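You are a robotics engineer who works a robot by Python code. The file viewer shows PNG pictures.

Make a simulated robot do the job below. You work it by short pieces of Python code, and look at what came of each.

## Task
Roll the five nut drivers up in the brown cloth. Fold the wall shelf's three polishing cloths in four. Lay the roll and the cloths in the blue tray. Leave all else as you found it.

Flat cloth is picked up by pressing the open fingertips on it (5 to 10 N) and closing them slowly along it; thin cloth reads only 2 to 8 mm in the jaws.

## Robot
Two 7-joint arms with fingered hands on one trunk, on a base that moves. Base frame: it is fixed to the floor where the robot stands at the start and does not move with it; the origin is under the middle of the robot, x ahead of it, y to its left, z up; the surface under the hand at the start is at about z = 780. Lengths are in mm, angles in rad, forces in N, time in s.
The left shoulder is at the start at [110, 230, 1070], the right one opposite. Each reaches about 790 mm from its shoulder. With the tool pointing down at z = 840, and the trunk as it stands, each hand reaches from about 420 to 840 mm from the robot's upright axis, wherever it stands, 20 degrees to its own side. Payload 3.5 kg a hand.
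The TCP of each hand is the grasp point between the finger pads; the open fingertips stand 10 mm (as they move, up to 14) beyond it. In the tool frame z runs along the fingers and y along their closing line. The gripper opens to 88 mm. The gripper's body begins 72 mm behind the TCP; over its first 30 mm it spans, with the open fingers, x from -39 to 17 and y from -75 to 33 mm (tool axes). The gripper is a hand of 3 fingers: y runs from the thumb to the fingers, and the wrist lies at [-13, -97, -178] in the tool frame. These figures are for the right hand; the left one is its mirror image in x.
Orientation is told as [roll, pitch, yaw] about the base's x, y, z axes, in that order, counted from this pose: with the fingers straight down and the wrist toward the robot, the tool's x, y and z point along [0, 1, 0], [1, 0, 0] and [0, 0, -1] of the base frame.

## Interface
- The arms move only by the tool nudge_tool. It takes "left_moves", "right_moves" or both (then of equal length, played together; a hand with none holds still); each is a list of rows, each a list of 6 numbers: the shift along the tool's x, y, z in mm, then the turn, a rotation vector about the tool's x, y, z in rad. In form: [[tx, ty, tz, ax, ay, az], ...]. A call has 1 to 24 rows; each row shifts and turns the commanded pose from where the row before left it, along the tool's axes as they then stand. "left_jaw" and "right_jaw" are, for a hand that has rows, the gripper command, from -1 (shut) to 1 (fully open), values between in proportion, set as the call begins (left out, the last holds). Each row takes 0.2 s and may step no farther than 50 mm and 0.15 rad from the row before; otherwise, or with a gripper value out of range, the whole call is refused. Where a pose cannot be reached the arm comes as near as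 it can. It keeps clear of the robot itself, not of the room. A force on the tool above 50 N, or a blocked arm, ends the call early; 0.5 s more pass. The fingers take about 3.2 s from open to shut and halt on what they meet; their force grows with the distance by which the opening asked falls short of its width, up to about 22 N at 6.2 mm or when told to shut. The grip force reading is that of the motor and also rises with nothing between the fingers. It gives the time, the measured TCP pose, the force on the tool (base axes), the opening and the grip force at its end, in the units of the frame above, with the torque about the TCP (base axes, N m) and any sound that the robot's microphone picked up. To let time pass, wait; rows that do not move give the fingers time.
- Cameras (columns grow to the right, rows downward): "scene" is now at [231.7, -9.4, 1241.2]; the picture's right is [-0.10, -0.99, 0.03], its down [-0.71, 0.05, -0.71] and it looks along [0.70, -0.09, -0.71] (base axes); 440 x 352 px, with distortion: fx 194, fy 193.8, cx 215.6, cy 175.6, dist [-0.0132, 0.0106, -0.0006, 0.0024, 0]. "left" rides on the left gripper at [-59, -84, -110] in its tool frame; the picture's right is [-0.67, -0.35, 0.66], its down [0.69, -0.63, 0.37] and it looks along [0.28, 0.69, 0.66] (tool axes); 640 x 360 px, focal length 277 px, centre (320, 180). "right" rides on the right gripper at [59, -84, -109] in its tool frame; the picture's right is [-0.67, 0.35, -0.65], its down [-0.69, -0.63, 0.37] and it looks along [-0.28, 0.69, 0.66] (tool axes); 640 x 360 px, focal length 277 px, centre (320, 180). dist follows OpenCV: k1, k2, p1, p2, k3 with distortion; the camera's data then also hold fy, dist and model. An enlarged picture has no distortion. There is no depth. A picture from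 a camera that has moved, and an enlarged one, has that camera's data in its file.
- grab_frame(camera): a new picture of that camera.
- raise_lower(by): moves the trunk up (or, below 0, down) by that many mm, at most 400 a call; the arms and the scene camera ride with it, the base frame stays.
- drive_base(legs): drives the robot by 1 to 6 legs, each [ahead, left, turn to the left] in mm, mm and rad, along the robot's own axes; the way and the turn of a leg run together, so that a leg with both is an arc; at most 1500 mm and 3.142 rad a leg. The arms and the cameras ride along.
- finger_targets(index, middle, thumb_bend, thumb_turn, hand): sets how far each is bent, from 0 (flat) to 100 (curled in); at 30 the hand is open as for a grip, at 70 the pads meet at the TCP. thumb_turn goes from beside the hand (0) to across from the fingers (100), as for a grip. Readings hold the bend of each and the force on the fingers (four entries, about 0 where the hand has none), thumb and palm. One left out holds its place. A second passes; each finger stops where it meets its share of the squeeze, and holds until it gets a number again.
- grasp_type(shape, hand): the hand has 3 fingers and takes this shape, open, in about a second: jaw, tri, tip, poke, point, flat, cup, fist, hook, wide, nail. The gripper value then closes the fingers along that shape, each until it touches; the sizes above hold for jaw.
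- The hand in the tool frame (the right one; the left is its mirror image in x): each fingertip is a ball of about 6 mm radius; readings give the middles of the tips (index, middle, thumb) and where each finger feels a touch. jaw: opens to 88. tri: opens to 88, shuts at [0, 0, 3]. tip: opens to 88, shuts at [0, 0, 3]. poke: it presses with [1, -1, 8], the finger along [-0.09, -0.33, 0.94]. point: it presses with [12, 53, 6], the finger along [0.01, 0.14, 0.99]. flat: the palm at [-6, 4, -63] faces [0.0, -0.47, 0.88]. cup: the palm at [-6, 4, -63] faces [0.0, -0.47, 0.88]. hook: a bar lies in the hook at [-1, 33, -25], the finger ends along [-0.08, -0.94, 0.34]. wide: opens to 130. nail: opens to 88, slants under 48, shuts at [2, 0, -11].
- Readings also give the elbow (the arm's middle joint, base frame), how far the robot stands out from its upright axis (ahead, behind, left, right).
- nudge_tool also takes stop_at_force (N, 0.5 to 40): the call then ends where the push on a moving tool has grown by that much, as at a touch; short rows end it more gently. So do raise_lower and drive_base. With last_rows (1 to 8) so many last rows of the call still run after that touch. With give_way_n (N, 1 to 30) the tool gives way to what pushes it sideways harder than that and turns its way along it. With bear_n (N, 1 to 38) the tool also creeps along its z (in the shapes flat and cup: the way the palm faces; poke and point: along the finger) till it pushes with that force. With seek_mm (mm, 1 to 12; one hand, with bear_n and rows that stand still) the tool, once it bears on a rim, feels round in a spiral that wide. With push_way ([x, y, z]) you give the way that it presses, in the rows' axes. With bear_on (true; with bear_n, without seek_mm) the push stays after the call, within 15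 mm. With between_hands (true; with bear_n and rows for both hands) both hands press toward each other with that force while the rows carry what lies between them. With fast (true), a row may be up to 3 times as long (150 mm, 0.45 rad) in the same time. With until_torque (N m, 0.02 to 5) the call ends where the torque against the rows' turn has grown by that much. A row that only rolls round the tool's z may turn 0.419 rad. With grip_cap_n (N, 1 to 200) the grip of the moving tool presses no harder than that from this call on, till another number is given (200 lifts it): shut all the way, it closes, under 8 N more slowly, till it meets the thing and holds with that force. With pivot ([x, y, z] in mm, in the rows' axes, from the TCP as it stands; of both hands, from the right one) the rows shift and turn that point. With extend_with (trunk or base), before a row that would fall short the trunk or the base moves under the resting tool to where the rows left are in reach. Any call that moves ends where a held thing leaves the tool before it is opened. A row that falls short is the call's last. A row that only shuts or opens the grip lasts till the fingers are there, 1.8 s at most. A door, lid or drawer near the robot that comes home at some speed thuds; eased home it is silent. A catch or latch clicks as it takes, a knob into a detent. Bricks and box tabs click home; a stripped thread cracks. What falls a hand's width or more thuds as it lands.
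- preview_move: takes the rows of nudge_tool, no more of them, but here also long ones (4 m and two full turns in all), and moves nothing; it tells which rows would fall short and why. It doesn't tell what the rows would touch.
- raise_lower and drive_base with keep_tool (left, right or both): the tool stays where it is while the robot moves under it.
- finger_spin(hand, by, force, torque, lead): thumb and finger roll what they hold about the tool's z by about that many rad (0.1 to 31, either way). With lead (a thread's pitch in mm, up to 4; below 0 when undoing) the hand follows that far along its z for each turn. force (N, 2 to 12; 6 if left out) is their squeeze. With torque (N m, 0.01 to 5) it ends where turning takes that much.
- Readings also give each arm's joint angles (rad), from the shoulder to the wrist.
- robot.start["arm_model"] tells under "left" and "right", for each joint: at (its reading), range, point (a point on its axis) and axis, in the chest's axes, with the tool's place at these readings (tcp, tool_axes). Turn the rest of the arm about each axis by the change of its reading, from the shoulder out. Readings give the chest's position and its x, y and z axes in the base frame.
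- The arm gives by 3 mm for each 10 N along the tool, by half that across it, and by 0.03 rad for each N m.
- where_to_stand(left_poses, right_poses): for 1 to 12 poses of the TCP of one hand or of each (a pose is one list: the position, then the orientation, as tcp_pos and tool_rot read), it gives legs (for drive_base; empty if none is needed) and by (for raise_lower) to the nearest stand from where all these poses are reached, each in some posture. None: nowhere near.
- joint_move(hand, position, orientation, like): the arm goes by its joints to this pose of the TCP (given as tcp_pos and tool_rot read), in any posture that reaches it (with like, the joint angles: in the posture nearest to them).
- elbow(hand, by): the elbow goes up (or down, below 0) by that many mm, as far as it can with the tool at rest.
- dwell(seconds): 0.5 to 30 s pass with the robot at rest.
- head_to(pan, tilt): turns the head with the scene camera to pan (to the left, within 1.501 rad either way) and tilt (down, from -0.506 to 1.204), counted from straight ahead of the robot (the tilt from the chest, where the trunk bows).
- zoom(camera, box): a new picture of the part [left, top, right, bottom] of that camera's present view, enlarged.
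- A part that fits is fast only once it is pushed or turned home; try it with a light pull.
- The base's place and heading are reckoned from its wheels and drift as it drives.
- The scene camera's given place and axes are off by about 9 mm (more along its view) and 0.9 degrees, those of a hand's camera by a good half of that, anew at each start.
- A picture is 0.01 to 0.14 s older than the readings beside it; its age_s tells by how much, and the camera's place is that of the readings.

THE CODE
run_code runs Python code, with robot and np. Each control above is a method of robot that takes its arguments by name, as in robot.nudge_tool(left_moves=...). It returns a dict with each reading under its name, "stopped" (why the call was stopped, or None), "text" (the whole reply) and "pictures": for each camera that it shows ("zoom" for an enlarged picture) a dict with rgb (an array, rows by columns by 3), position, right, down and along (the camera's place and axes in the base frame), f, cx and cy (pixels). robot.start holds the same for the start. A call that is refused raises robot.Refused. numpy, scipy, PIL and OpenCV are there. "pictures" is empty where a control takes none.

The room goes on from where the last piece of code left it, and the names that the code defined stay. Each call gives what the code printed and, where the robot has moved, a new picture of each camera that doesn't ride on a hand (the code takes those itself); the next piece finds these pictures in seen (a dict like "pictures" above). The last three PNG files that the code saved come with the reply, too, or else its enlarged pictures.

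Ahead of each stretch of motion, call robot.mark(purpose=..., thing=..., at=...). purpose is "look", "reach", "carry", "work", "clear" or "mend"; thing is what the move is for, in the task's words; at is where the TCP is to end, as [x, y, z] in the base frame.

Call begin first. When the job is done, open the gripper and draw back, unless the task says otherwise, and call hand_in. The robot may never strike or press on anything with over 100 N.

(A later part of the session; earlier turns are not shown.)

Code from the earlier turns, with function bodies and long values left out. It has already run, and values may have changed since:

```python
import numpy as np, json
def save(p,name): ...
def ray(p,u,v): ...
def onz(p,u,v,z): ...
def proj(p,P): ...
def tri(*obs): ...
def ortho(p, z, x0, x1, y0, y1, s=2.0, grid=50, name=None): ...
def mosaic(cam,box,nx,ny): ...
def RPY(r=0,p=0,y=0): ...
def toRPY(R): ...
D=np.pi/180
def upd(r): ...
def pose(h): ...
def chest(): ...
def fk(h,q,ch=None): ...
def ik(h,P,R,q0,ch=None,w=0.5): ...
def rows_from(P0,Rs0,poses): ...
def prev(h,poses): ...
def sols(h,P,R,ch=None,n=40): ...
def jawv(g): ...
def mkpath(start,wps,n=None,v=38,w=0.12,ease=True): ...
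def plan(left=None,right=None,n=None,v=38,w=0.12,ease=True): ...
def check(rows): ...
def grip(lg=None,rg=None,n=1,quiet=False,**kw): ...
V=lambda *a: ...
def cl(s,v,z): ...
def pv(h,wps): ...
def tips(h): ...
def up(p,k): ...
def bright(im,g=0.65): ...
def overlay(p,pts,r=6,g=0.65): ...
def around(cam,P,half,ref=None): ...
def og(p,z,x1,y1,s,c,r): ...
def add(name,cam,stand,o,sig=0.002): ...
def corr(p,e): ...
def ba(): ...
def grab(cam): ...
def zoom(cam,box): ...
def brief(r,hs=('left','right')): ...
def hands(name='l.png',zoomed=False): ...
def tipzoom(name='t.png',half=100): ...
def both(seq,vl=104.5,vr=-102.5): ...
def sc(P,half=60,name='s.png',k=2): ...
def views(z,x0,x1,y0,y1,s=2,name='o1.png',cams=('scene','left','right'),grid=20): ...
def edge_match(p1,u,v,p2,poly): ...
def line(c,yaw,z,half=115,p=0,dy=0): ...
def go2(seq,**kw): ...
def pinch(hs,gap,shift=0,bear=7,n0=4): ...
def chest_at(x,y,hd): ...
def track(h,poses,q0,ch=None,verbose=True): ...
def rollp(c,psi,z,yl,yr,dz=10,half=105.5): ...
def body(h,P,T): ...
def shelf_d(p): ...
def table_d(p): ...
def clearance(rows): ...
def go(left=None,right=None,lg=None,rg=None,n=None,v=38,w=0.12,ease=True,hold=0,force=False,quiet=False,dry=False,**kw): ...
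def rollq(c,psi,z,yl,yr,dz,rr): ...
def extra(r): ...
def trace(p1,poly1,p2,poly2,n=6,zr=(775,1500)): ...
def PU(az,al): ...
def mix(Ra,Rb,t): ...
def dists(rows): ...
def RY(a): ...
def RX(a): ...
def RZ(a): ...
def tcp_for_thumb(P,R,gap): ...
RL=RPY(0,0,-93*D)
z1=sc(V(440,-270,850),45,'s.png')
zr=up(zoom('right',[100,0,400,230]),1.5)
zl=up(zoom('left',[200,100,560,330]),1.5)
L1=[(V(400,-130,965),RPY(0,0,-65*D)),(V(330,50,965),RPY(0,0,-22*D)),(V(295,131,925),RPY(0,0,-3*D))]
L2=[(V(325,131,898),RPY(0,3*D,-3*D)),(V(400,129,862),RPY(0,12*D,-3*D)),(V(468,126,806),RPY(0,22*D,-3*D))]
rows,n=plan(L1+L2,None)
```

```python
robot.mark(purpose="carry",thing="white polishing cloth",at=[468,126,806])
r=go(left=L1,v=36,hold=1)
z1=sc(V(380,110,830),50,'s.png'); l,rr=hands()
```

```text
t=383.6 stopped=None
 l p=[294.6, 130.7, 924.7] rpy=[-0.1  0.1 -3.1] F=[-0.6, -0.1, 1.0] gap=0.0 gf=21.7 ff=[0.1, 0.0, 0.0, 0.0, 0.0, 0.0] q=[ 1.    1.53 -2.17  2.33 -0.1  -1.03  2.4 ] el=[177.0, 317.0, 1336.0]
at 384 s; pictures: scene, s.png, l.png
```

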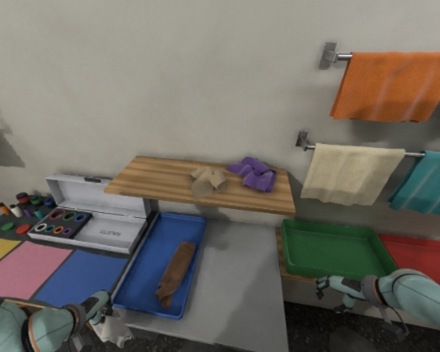

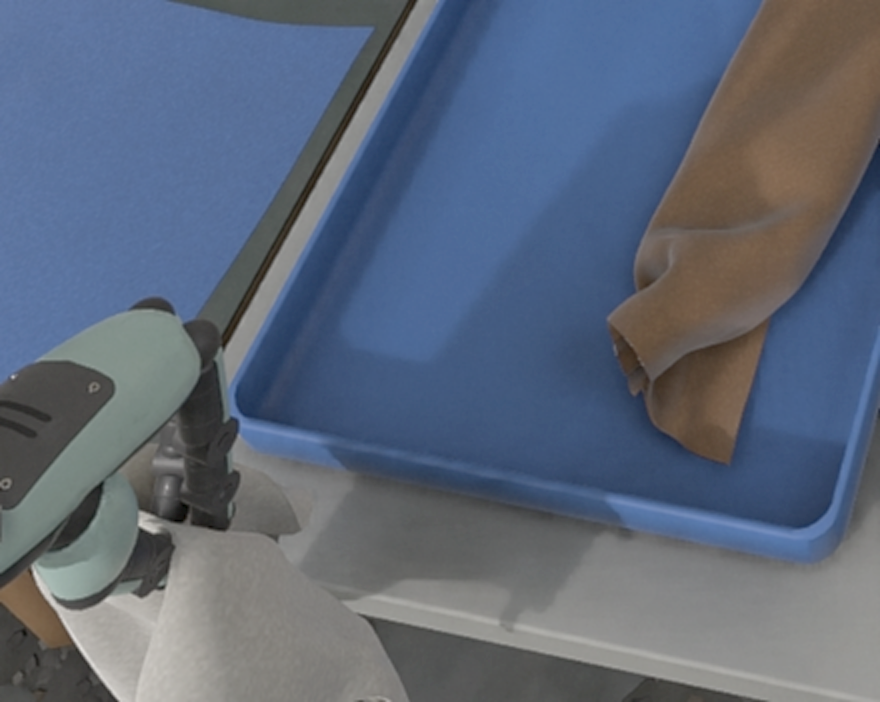

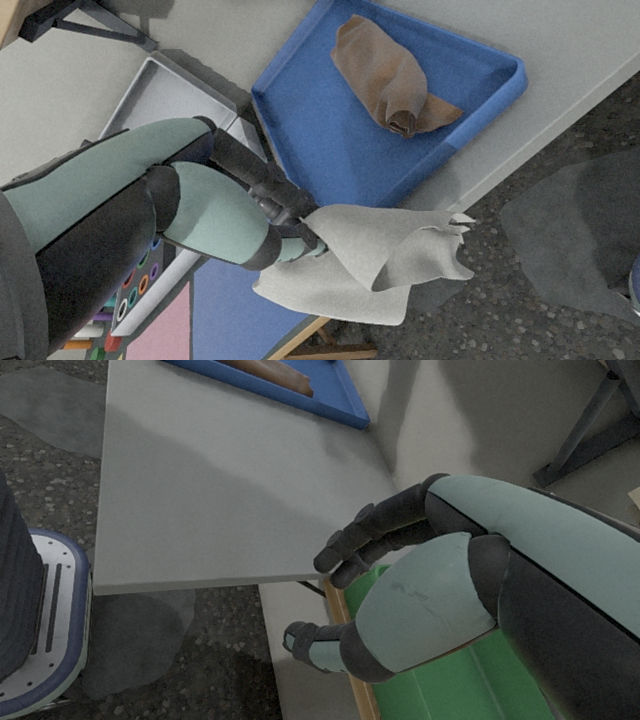

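```python
r=go(left=L2,v=18,hold=1)
z1=sc(V(430,110,800),45,'s.png'); l,rr=hands()
```

```text
t=387.5 stopped=None
 l p=[468.9, 127.0, 807.1] rpy=[ 0.2 21.7 -2.9] F=[-1.0, -0.9, 0.0] gap=0.0 gf=22.4 ff=[0.0, 0.0, 0.0, 0.0, 0.0, 0.0] q=[ 1.32  0.73 -2.55  1.26  1.16 -0.09  1.48] el=[342.0, 153.0, 1278.0]
at 387 s; pictures: scene, s.png, l.png
```

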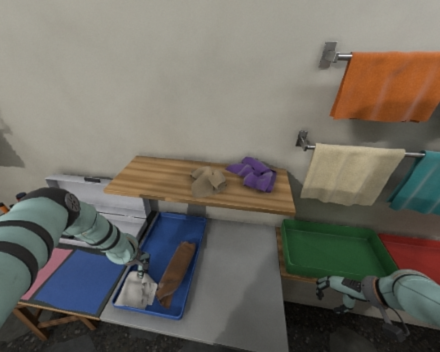

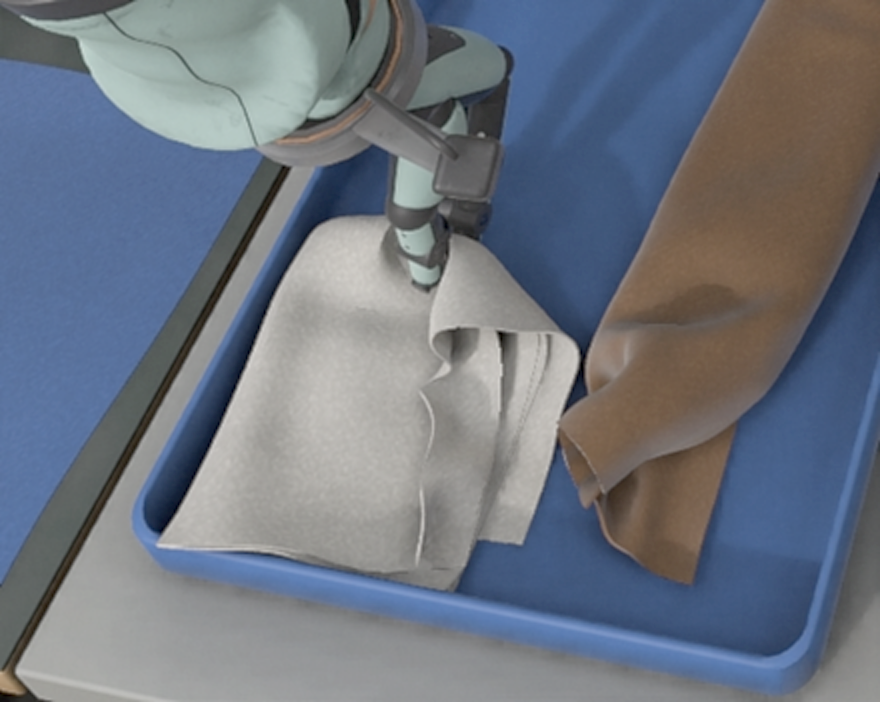

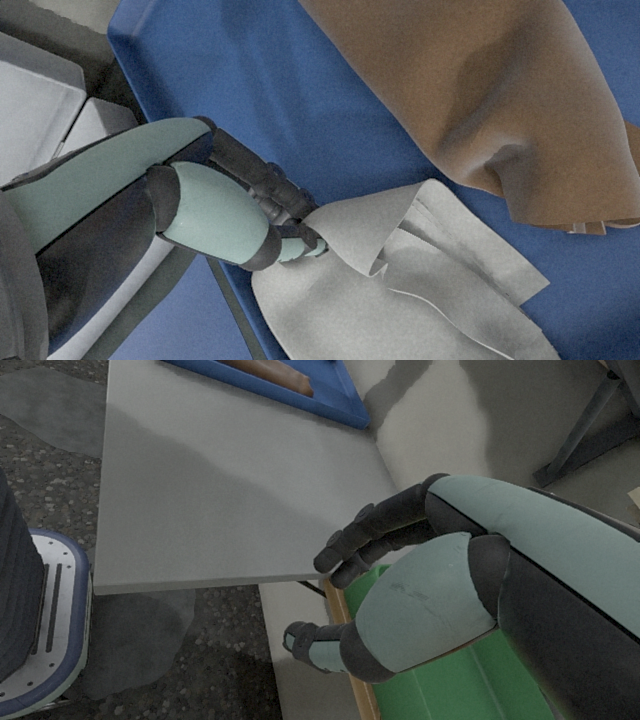

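```python
RL=RPY(0,32*D,5*D)
r=go(left=[(V(497,125,805),RL)],v=10)
z1=sc(V(445,110,800),40,'s0.png')
robot.mark(purpose="clear",thing="white polishing cloth",at=[497,125,805])
r=grip(lg=24,n=1); print(tips('left'))
z1=sc(V(445,110,800),40,'s.png'); zl=up(zoom('left',[200,110,600,335]),1.5); save(bright(zl['rgb']),'l.png')
```

```text
t=388.9 stopped=None
 l p=[496.6, 124.8, 804.9] rpy=[ 0.1 32.   5.2] F=[-1.4, 0.4, -1.0] gap=0.0 gf=22.2 ff=[0.1, 0.1, 0.0, 0.1, 0.1, 0.0] q=[ 1.11  0.74 -2.08  0.9   2.18 -0.65  0.57] el=[322.0, 162.0, 1229.0]
>> left_mean force: [-1.47, 0.35, -1.16]
right_mean force: [0.58, -0.46, -0.35]
t=390.0 stopped=None
 l p=[496.6, 125.0, 804.8] rpy=[ 0.1 31.9  5.2] F=[-1.4, 0.3, -1.2] gap=24.1 gf=0.0 ff=[0.0, 0.1, 0.0, 0.1, 0.0, 0.0] q=[ 1.11  0.74 -2.08  0.9   2.18 -0.65  0.57] el=[322.0, 163.0, 1229.0]
 r p=[384.8, -468.6, 950.2] rpy=[ 9.9  0.2 44.7] F=[0.6, -0.6, -0.4] gap=31.9 gf=0.0 ff=[0.1, 0.1, 0.1, 0.0, 0.0, 0.0] q=[ 0.4   1.21 -0.83  1.9   1.65 -0.78 -0.05] el=[115.0, -713.0, 1219.0]
[[510.41 121.05 792.44]
 [509.96 135.76 792.74]
 [479.49 123.95 812.29]]
at 390 s; pictures: scene, s0.png, s.png, l.png
```

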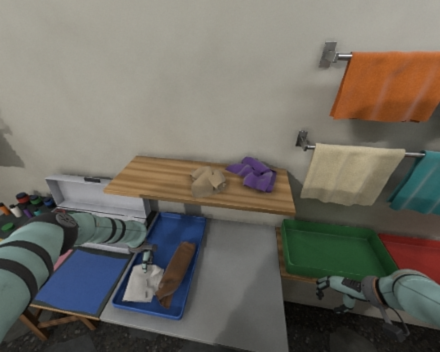

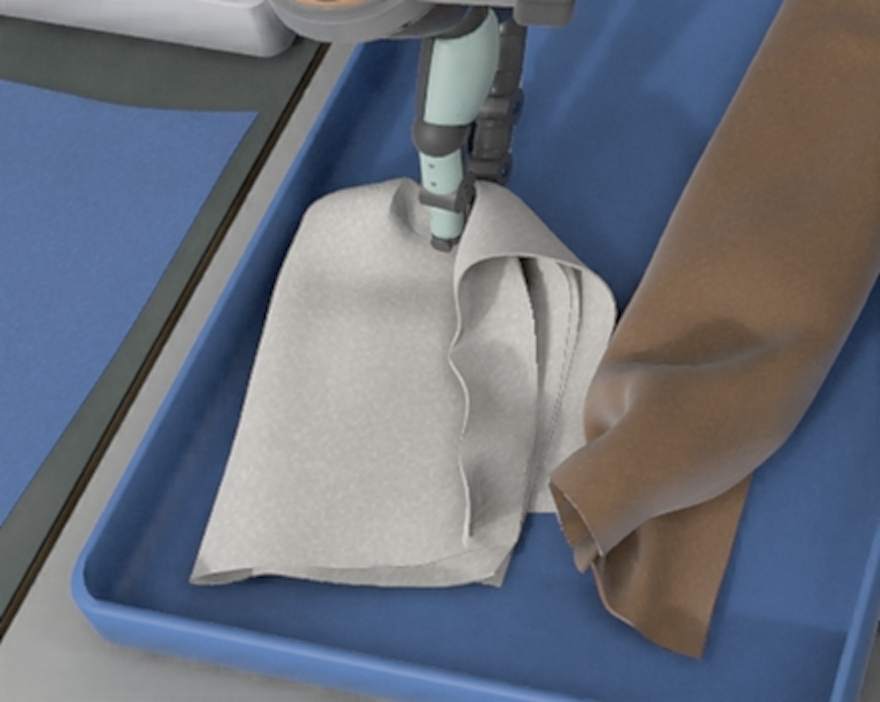

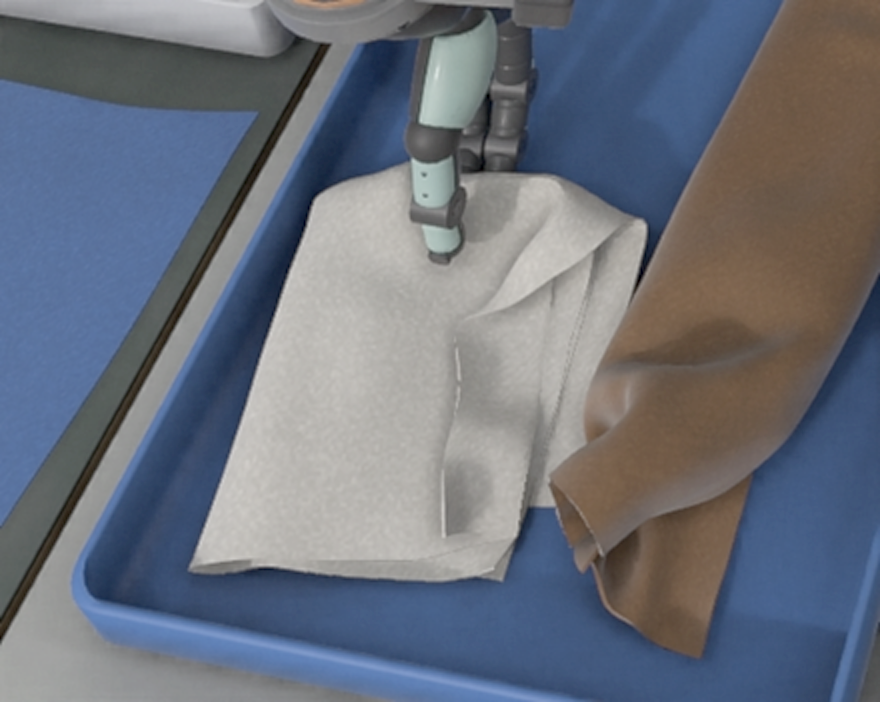

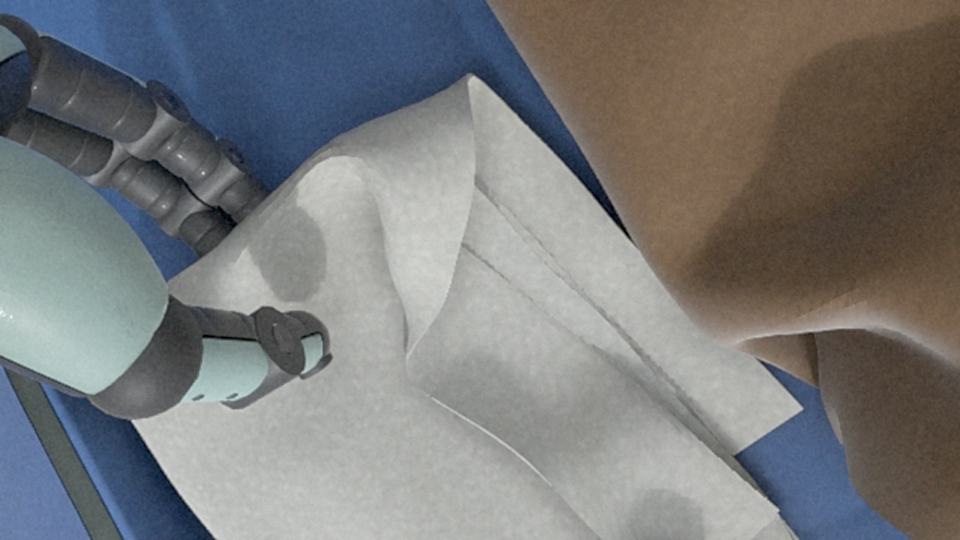

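```python
views(792,350,540,20,210,s=4,cams=('scene',))
print(tri((z1,458,320),(zl,408,362)), tri((z1,646,222),(zl,472,74)), tri((z1,548,507),(zl,803,409)))
zl2=up(zoom('left',[300,180,620,360]),1.5); save(bright(zl2['rgb']),'l.png')
```

```text
(array([461.44, 113.52, 792.07]), [0.0, 0.0]) (array([504.23,  61.52, 787.79]), [1.1, 1.1]) (array([410.45,  59.39, 785.06]), [3.4, 3.4])
at 390 s; pictures: o1.png, l.png
```

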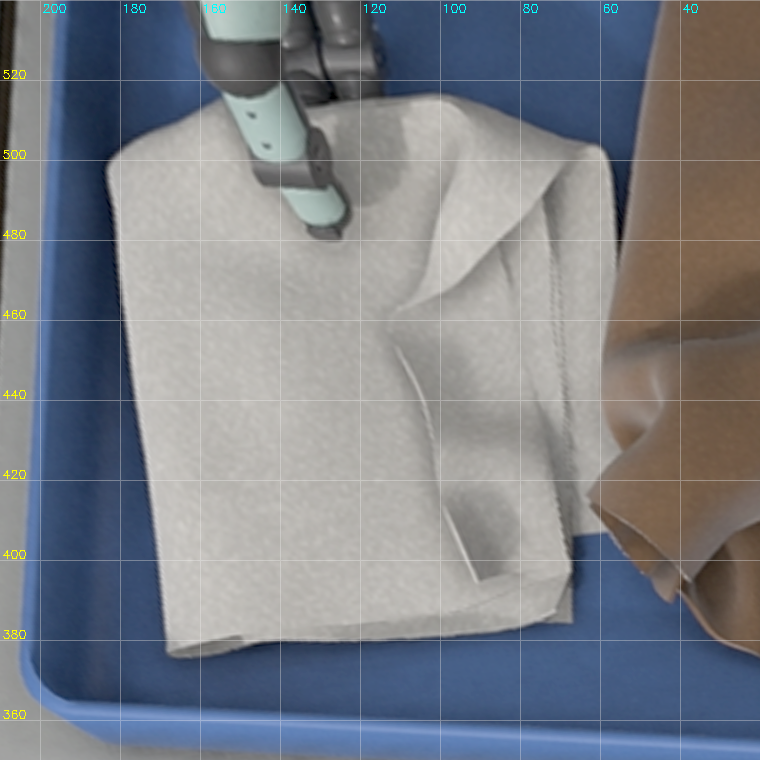

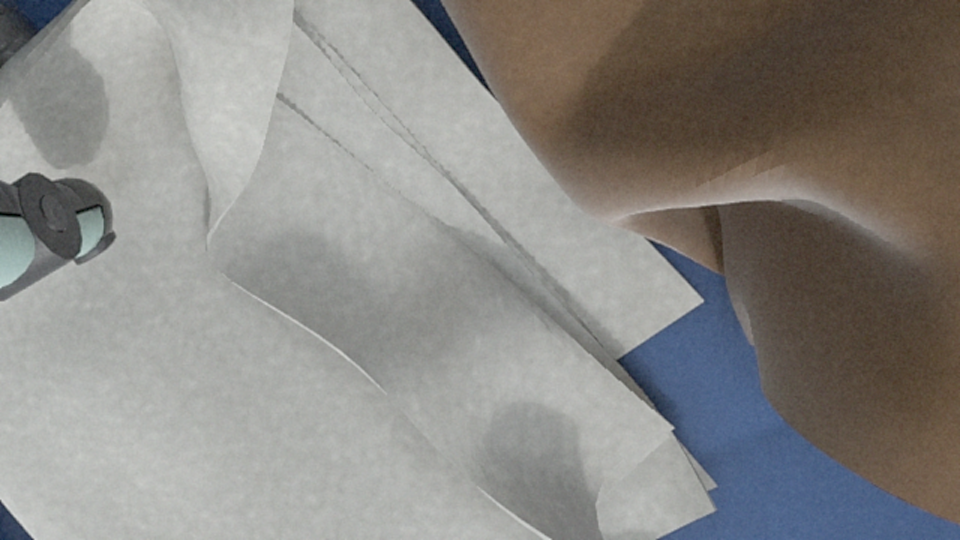

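```python
trace(z1,[(457,340),(460,380),(450,430),(443,470),(446,536)],zl2,[(222,272),(290,315),(350,358),(385,392),(470,478),(550,539),(600,575)],6)
trace(z1,[(458,320),(520,298),(580,260),(625,225)],zl,[(408,362),(445,290),(472,190),(472,90)],5)
print(tips('left'),pose('left'))
```

```text
[457. 340.] [449.1 106.  805.2] 0.0
[460. 379.] [425.4  89.5 832.2] 0.0
[452. 418.] [417.1  90.6 823.4] 0.0
[445. 457.] [408.4  90.9 816. ] 0.0
[444. 496.] [399.3  89.5 809.9] 1.3
[446. 536.] [392.5  90.6 797.9] 4.8
[458. 320.] [461.4 113.5 792.1] 0.1
[504. 304.] [468.   99.3 793.4] 0.1
[546. 281.] [476.6  86.5 795.1] 0.2
[587. 255.] [486.3  74.8 797.4] 0.1
[625. 225.] [498.5  65.  796.9] 0.1
[[510.41 121.05 792.44]
 [509.96 135.76 792.74]
 [479.49 123.95 812.29]] (array([496.6, 125. , 804.8]), array([[-0.09,  0.85, -0.53],
       [ 1.  ,  0.08, -0.05],
       [ 0.  , -0.53, -0.85]]))
at 390 s; pictures: none, as the robot has not moved
```

```python
robot.mark(purpose="work",thing="white polishing cloth, smooth the edge",at=[447,72,803])
R0_=RPY(0,0,0)
L=[(V(510,127,815),RPY(0,25*D,3*D)),(V(492,135,838),RPY(0,14*D,0)),(V(452,138,820),RPY(0,3*D,0)),(V(444,130,802),R0_)]
r=go(left=L,v=22,quiet=True)
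r=go(left=[(V(444,105,801),R0_),(V(447,72,802),R0_)],v=12,hold=1)
z1=sc(V(445,110,800),40,'s.png'); l,rr=hands()
```

```text
t=394.1 stopped=None
 l p=[446.7, 71.7, 801.2] rpy=[-0.1  0.2  0.1] F=[-0.4, -0.4, 0.7] gap=24.8 gf=0.0 ff=[0.0, 0.1, 0.0, 0.0, 0.0, 0.0] q=[ 0.73  0.98 -1.63  1.59  0.23 -0.82  2.05] el=[241.0, 243.0, 1195.0]
at 394 s; pictures: scene, s.png, l.png
```

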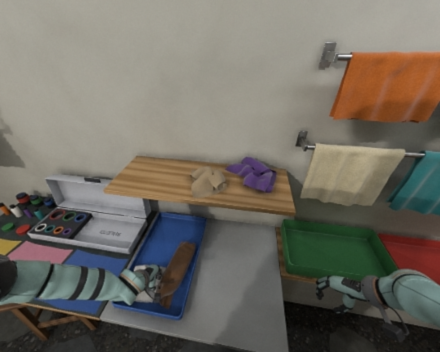

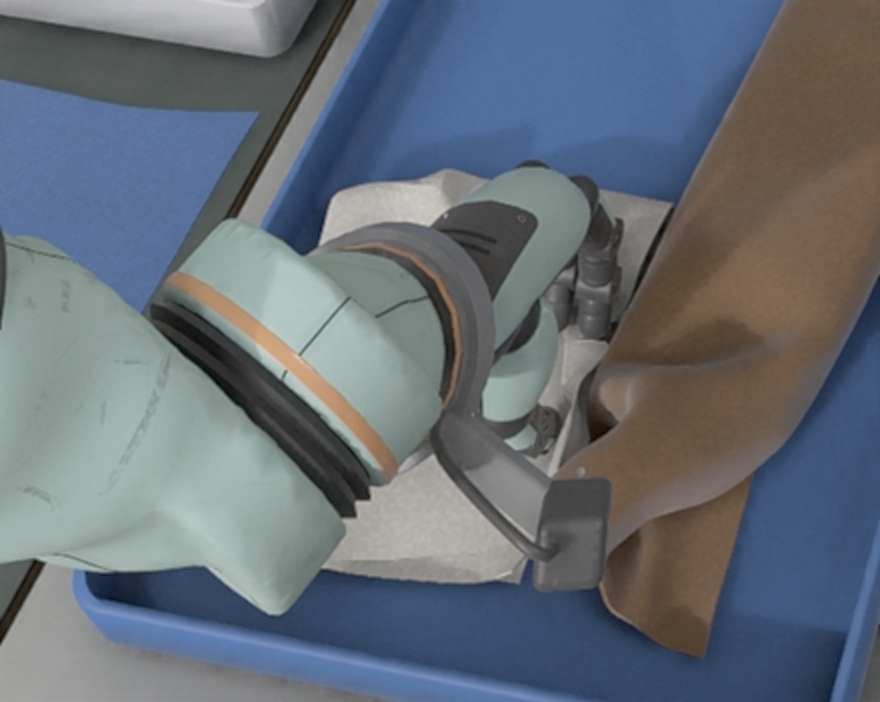

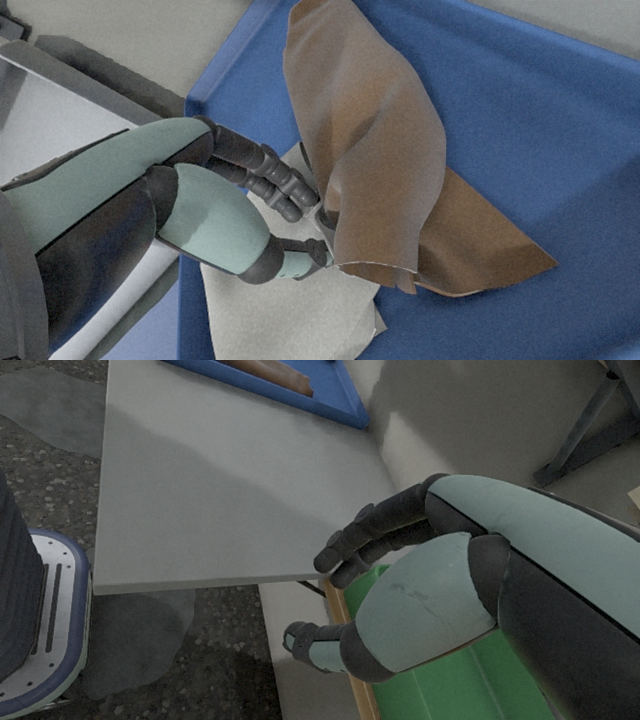

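```python
robot.mark(purpose="clear",thing="white polishing cloth",at=[400,40,950])
r=go(left=[(V(446,72,840),R0_),(V(405,30,960),RPY(0,0,-15*D))],lg=36,hold=1)
z1=sc(V(445,110,800),40,'s.png'); zs=sc(V(690,-190,1140),62,'s0.png'); l,rr=hands()
```

```text
t=396.1 stopped=None
 l p=[404.6, 29.3, 959.8] rpy=[  0.4  -0.2 -14.8] F=[0.2, -0.9, -0.3] gap=36.0 gf=0.1 ff=[0.1, 0.1, 0.0, 0.0, 0.1, 0.0] q=[ 1.    1.31 -1.7   2.22  0.48 -0.99  1.84] el=[234.0, 287.0, 1305.0]
at 396 s; pictures: scene, s.png, s0.png, l.png
```

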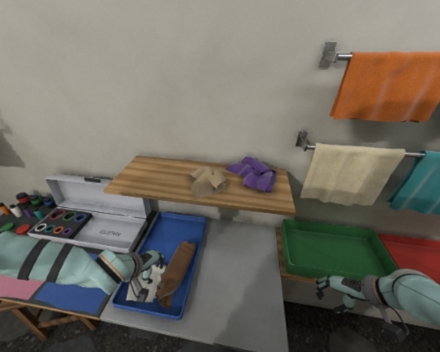

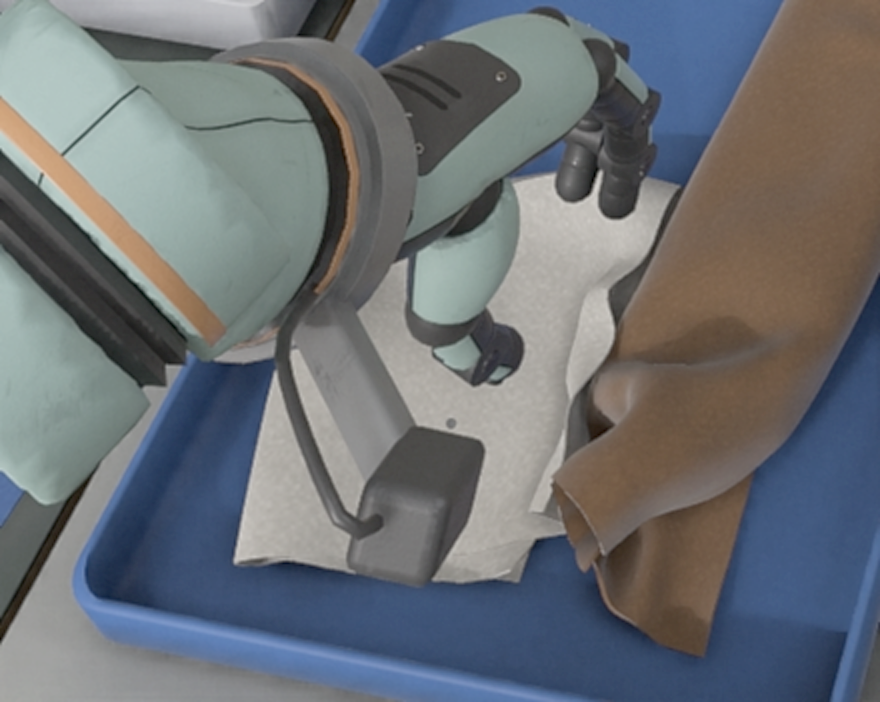

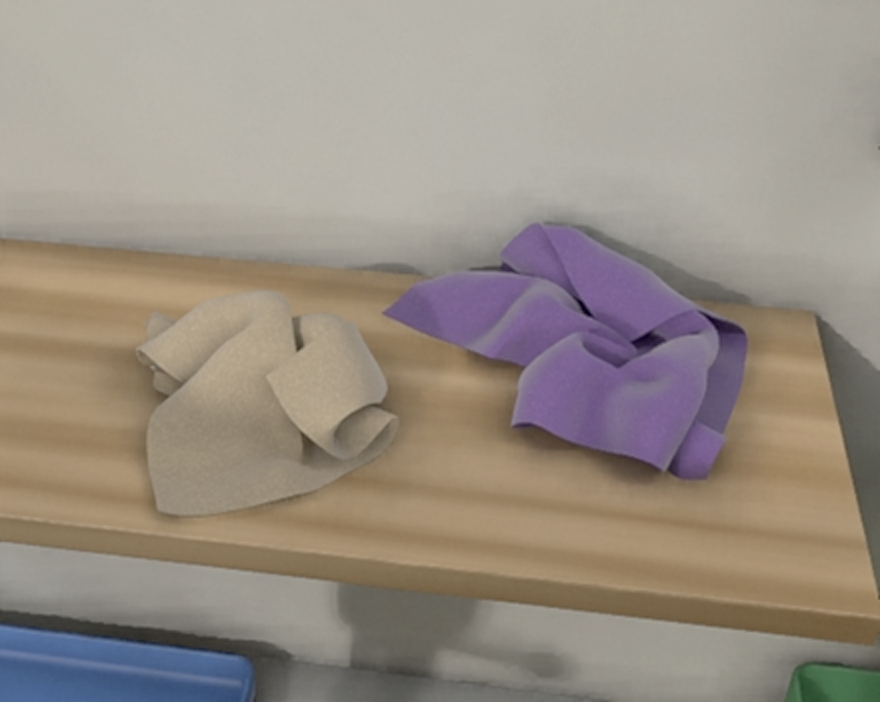

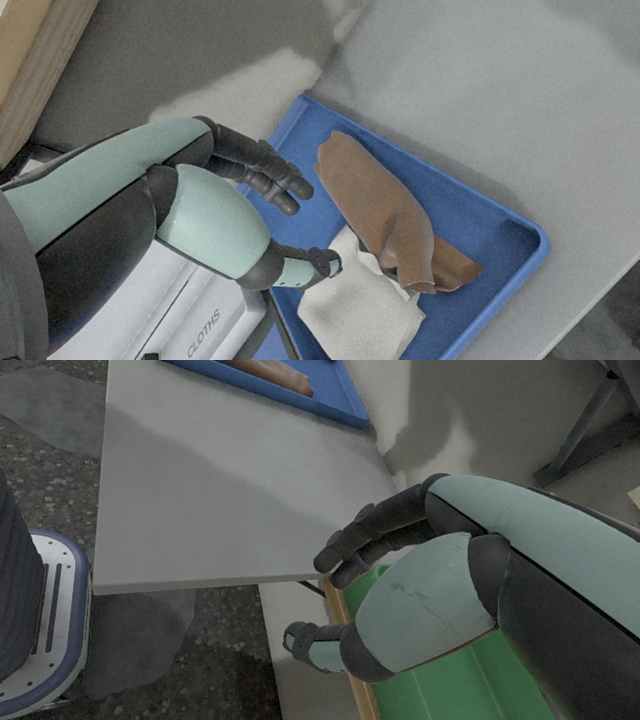

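```python
zt=sc(V(665,-100,1140),26,'s.png'); zp=sc(V(715,-280,1140),32,'s0.png')
for uv in [(160,512),(230,512),(310,491),(148,440),(385,314),(513,426),(667,470),(268,377)]: print(uv,onz(zs,*uv,1122).round(0))
```

```text
(160, 512) [ 578.  -65. 1122.]
(230, 512) [ 581.  -97. 1122.]
(310, 491) [ 600. -131. 1122.]
(148, 440) [ 628.  -49. 1122.]
(385, 314) [ 750. -156. 1122.]
(513, 426) [ 659. -225. 1122.]
(667, 470) [ 634. -298. 1122.]
(268, 377) [ 685. -100. 1122.]
at 396 s; pictures: s.png, s0.png
```

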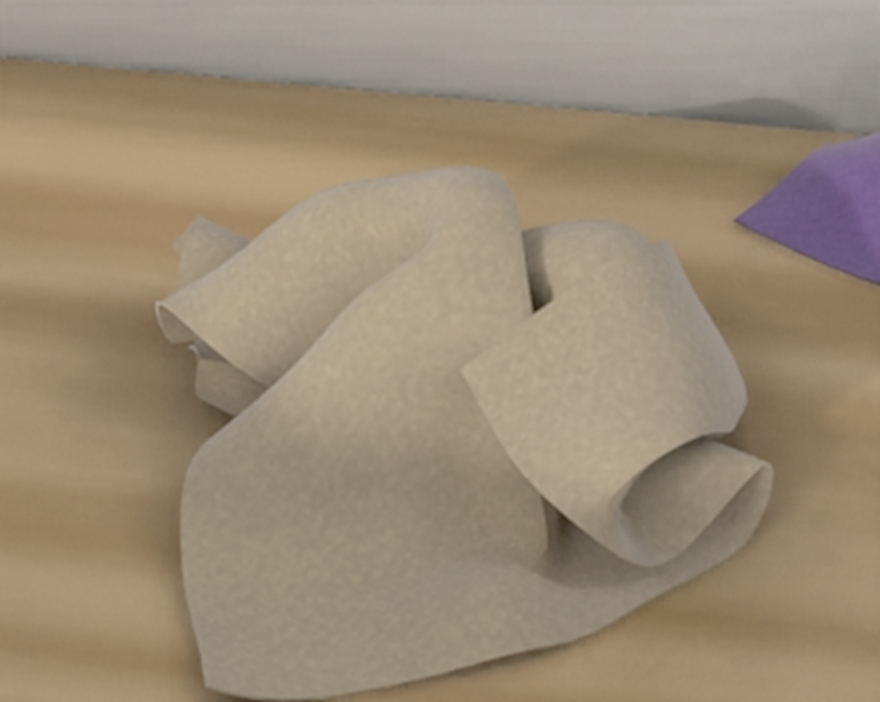

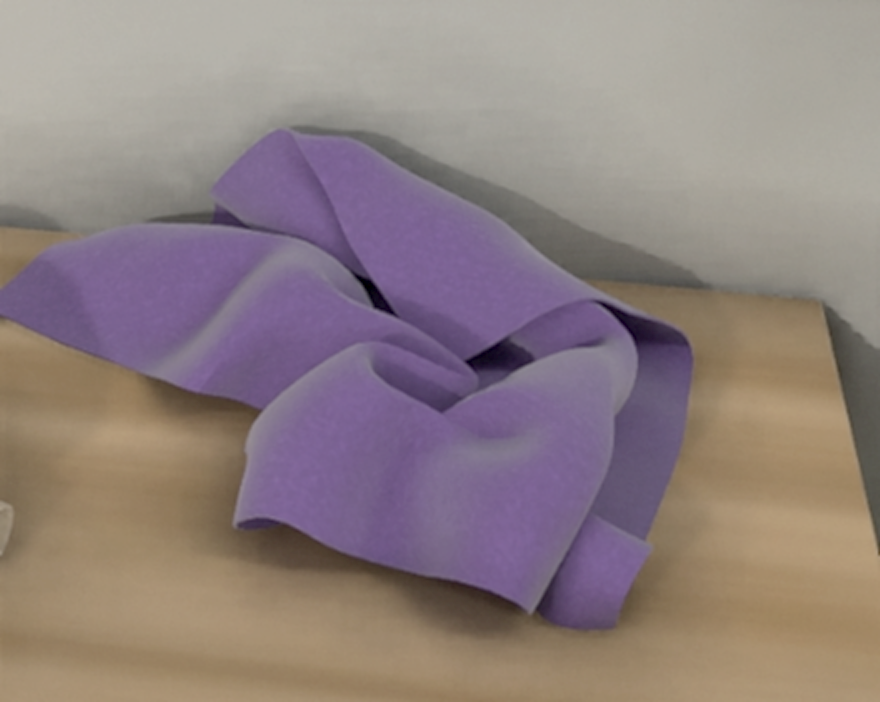

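```python
robot.mark(purpose="reach",thing="tan polishing cloth, front corner",at=[585,-85,1180])
L=[(V(420,0,1090),RPY(0,0,-35*D)),(V(480,-45,1185),RPY(0,0,-60*D)),(V(580,-80,1185),RPY(0,0,-75*D))]
Rr=[(V(410,-420,1100),RPY(10*D,0,45*D)),(V(470,-340,1200),RPY(10*D,-10*D,45*D)),(V(560,-280,1215),RPY(10*D,-20*D,45*D))]
ok=go(left=L,right=Rr,dry=True)
if ok:
    r=go(left=L,right=Rr,lg=32,rg=30,hold=1)
    l,rr=hands(); z1=sc(V(445,110,800),40,'s.png')
```

```text
PREVIEW: every row is in reach clearance (shelf,table,wall) {'left': (111, 239, 177), 'right': (102, 237, 203)} rows 13
t=400.0 stopped=None
 l p=[579.8, -80.0, 1184.9] rpy=[ -0.2  -0.2 -75.4] F=[-1.1, -0.7, 0.7] gap=32.5 gf=0.0 ff=[0.0, 0.0, 0.0, 0.0, 0.1, 0.0] q=[ 1.59  1.   -1.52  1.35  2.55 -1.09 -0.49] el=[329.0, 180.0, 1396.0]
 r p=[558.8, -281.2, 1215.8] rpy=[ 10.  -20.1  45.2] F=[0.6, -1.0, 0.7] gap=31.9 gf=0.0 ff=[0.0, 0.0, 0.0, 0.1, 0.0, 0.0] q=[ 1.1   0.84 -0.78  1.67  1.7  -0.99  0.37] el=[283.0, -614.0, 1272.0]
at 400 s; pictures: scene, l.png, s.png
```

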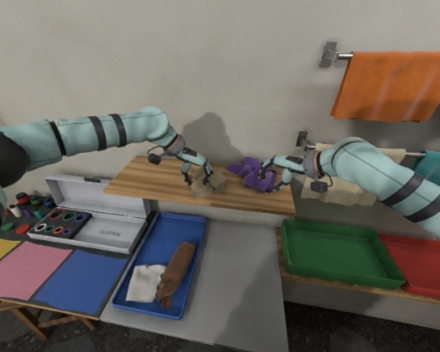

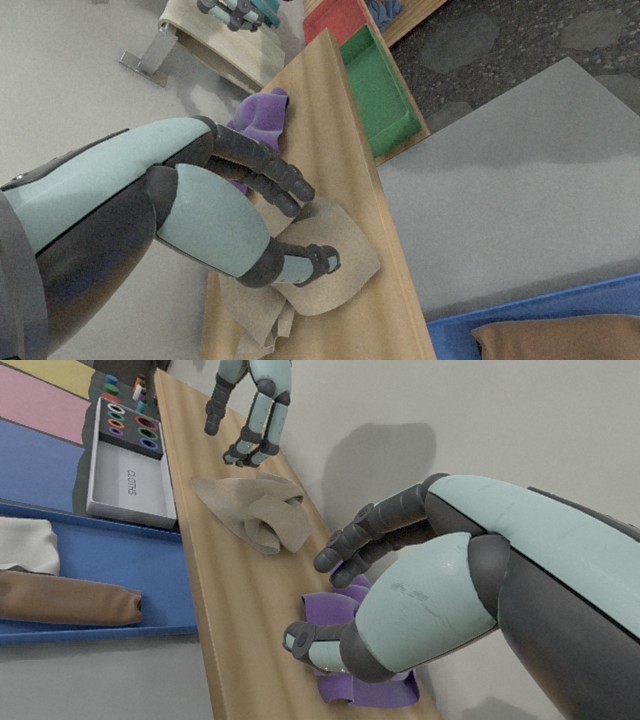

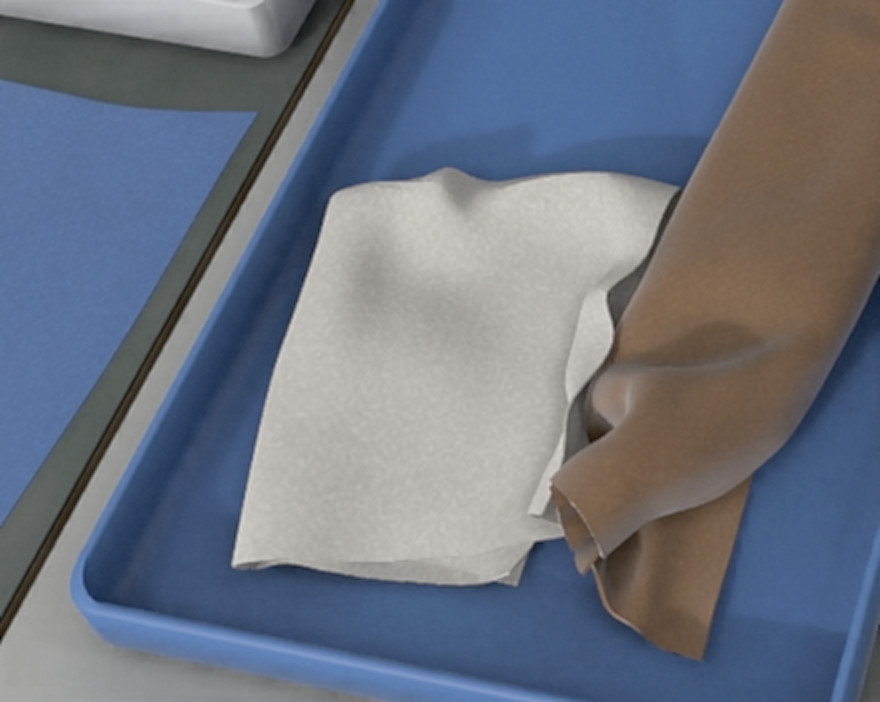

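```python
zr=up(zoom('right',[170,105,340,200]),1.5); zl=up(zoom('left',[200,180,420,350]),1.5)
save(bright(np.vstack([zl['rgb'],zr['rgb']])),'l.png')
zt2=sc(V(650,-100,1140),26,'s.png')
```

```text
at 400 s; pictures: l.png, s.png
```

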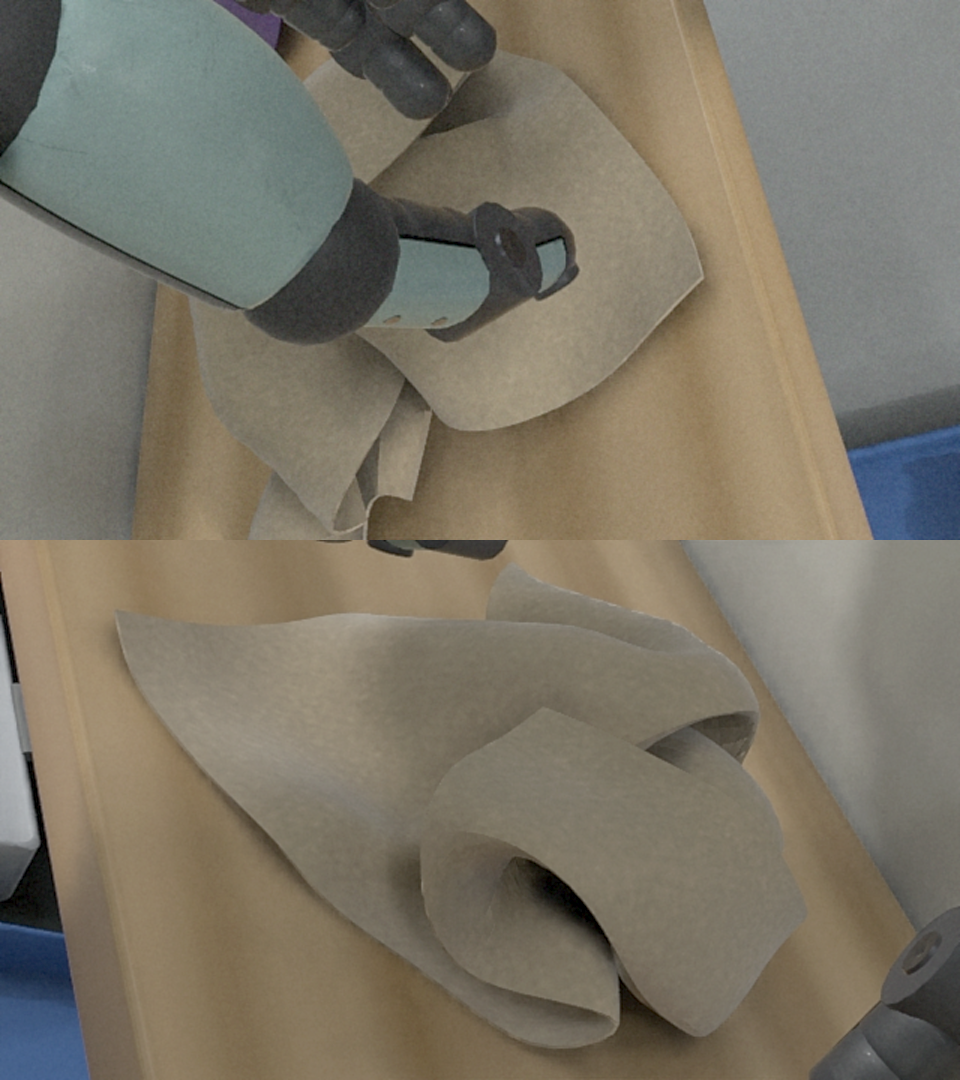

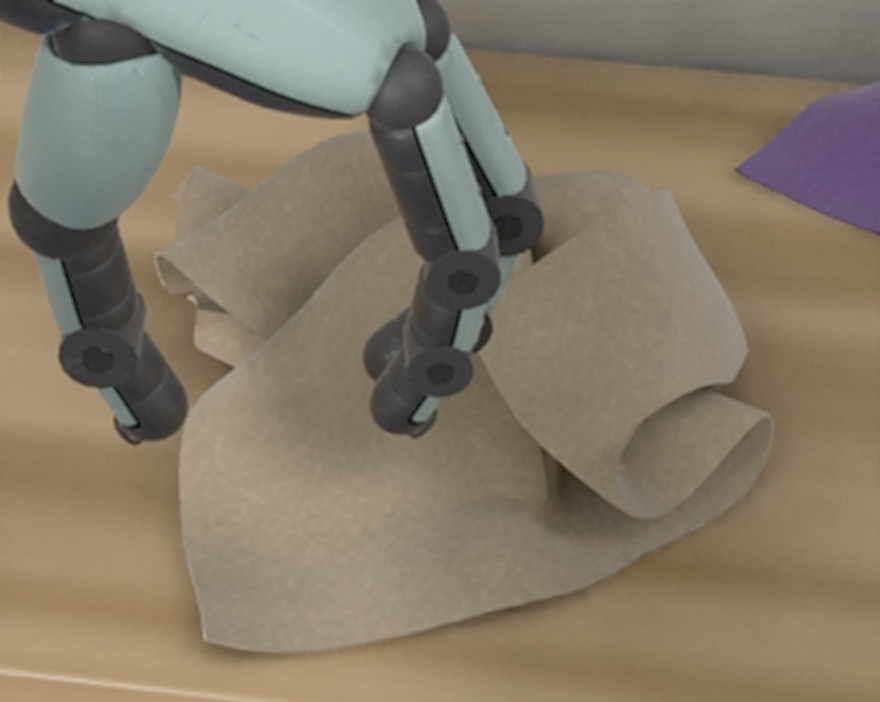

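```python
print('P',tri((zt2,205,640),(zl,703,277),(zr,117,70)))
trace(zt2,[(205,640),(260,651),(340,650),(450,625),(580,592)],zr,[(117,70),(130,130),(200,215),(300,330),(420,430),(520,500)],6)
trace(zt2,[(205,640),(192,580),(180,500),(185,420)],zl,[(703,277),(650,335),(590,392),(520,422),(460,430),(430,400)],5)
```

```text
P (array([ 574.54,  -64.76, 1125.99]), [0.7, 0.5, 0.4])
[205. 640.] [ 625.9  -51.6 1077.3] 0.0
[281. 651.] [ 574.7  -79.7 1124. ] 0.0
[357. 646.] [ 566.6  -96.  1134.7] 0.7
[431. 629.] [ 571.3 -109.4 1135.7] 0.0
[506. 611.] [ 582.5 -122.  1131.6] 0.0
[580. 592.] [ 592.3 -135.1 1129.1] 0.1
[205. 640.] [ 575.6  -65.  1124.5] 0.4
[193. 586.] [ 591.9  -59.1 1123.3] 0.0
[185. 531.] [ 608.6  -53.8 1122.6] 0.1
[182. 476.] [ 618.9  -51.4 1128.2] 0.0
[185. 420.] [ 628.   -50.7 1135.3] 0.1
at 400 s; pictures: none, as the robot has not moved
```

```python
yaw=-79; c=V(np.cos(yaw*D),np.sin(yaw*D),0); T=V(584,-68,0)+22.5*c; print(T)
robot.mark(purpose="reach",thing="tan polishing cloth, front corner",at=[round(T[0]),round(T[1]),1130])
RL=RPY(0,0,yaw*D)
r=go(left=[(V(T[0],T[1],1150),RL),(V(T[0],T[1],1131),RL)],v=16); print(tips('left'))
zl=up(around('left',pose('left')[0],120),1.5); zt2=sc(V(600,-90,1130),16,'s.png'); save(bright(zl['rgb']),'l.png')
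```

```text
[588.29 -90.09   0.  ]
t=401.6 stopped=None
 l p=[588.9, -90.0, 1131.1] rpy=[ -0.1  -0.2 -79.1] F=[-1.2, -0.1, 1.2] gap=32.5 gf=0.0 ff=[0.0, 0.0, 0.0, 0.0, 0.1, 0.0] q=[ 1.46  0.9  -1.45  1.25  2.5  -1.1  -0.6 ] el=[342.0, 165.0, 1354.0]
[[ 588.04 -112.07 1127.77]
 [ 602.58 -109.27 1129.14]
 [ 583.94  -68.46 1128.84]]
at 402 s; pictures: scene, s.png, l.png
```

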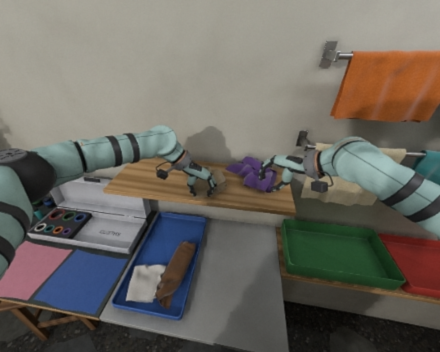

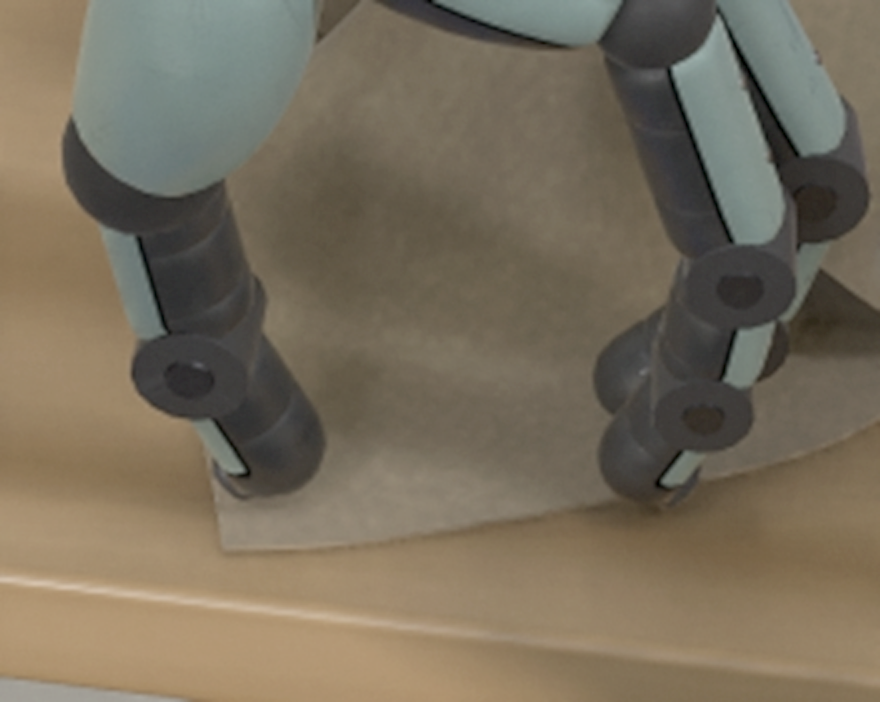

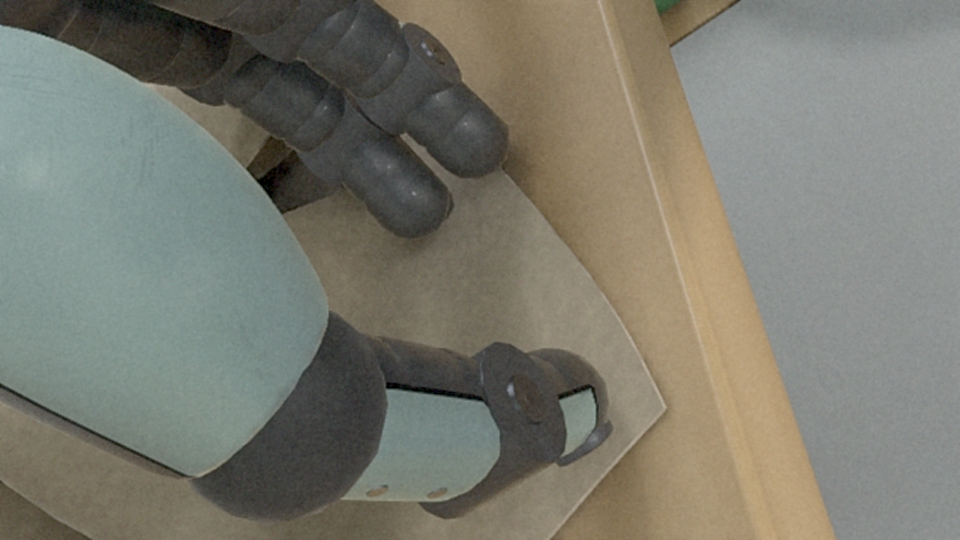

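```python
r=pinch(('left',),32,bear=6,n0=3)
zl=up(around('left',pose('left')[0],100),1.5); zt2=sc(V(600,-90,1135),16,'s.png'); save(bright(zl['rgb']),'l.png')
```

```text
pressed [([589.2, -90.4, 1130.3], [-1.5, 0.5, 7.1], 32.7)]
left_mean force: [-1.1, -0.23, 5.45]
right_mean force: [0.92, -1.53, 0.09]
t=406.2 stopped=None
 l p=[588.9, -90.2, 1131.3] rpy=[  0.   -0.2 -79.1] F=[-1.4, -0.1, 5.5] gap=0.0 gf=22.0 ff=[0.0, 0.0, 0.0, 0.0, 0.1, 0.0] q=[ 1.46  0.89 -1.45  1.25  2.49 -1.1  -0.6 ] el=[343.0, 164.0, 1354.0]
at 406 s; pictures: scene, s.png, l.png
```

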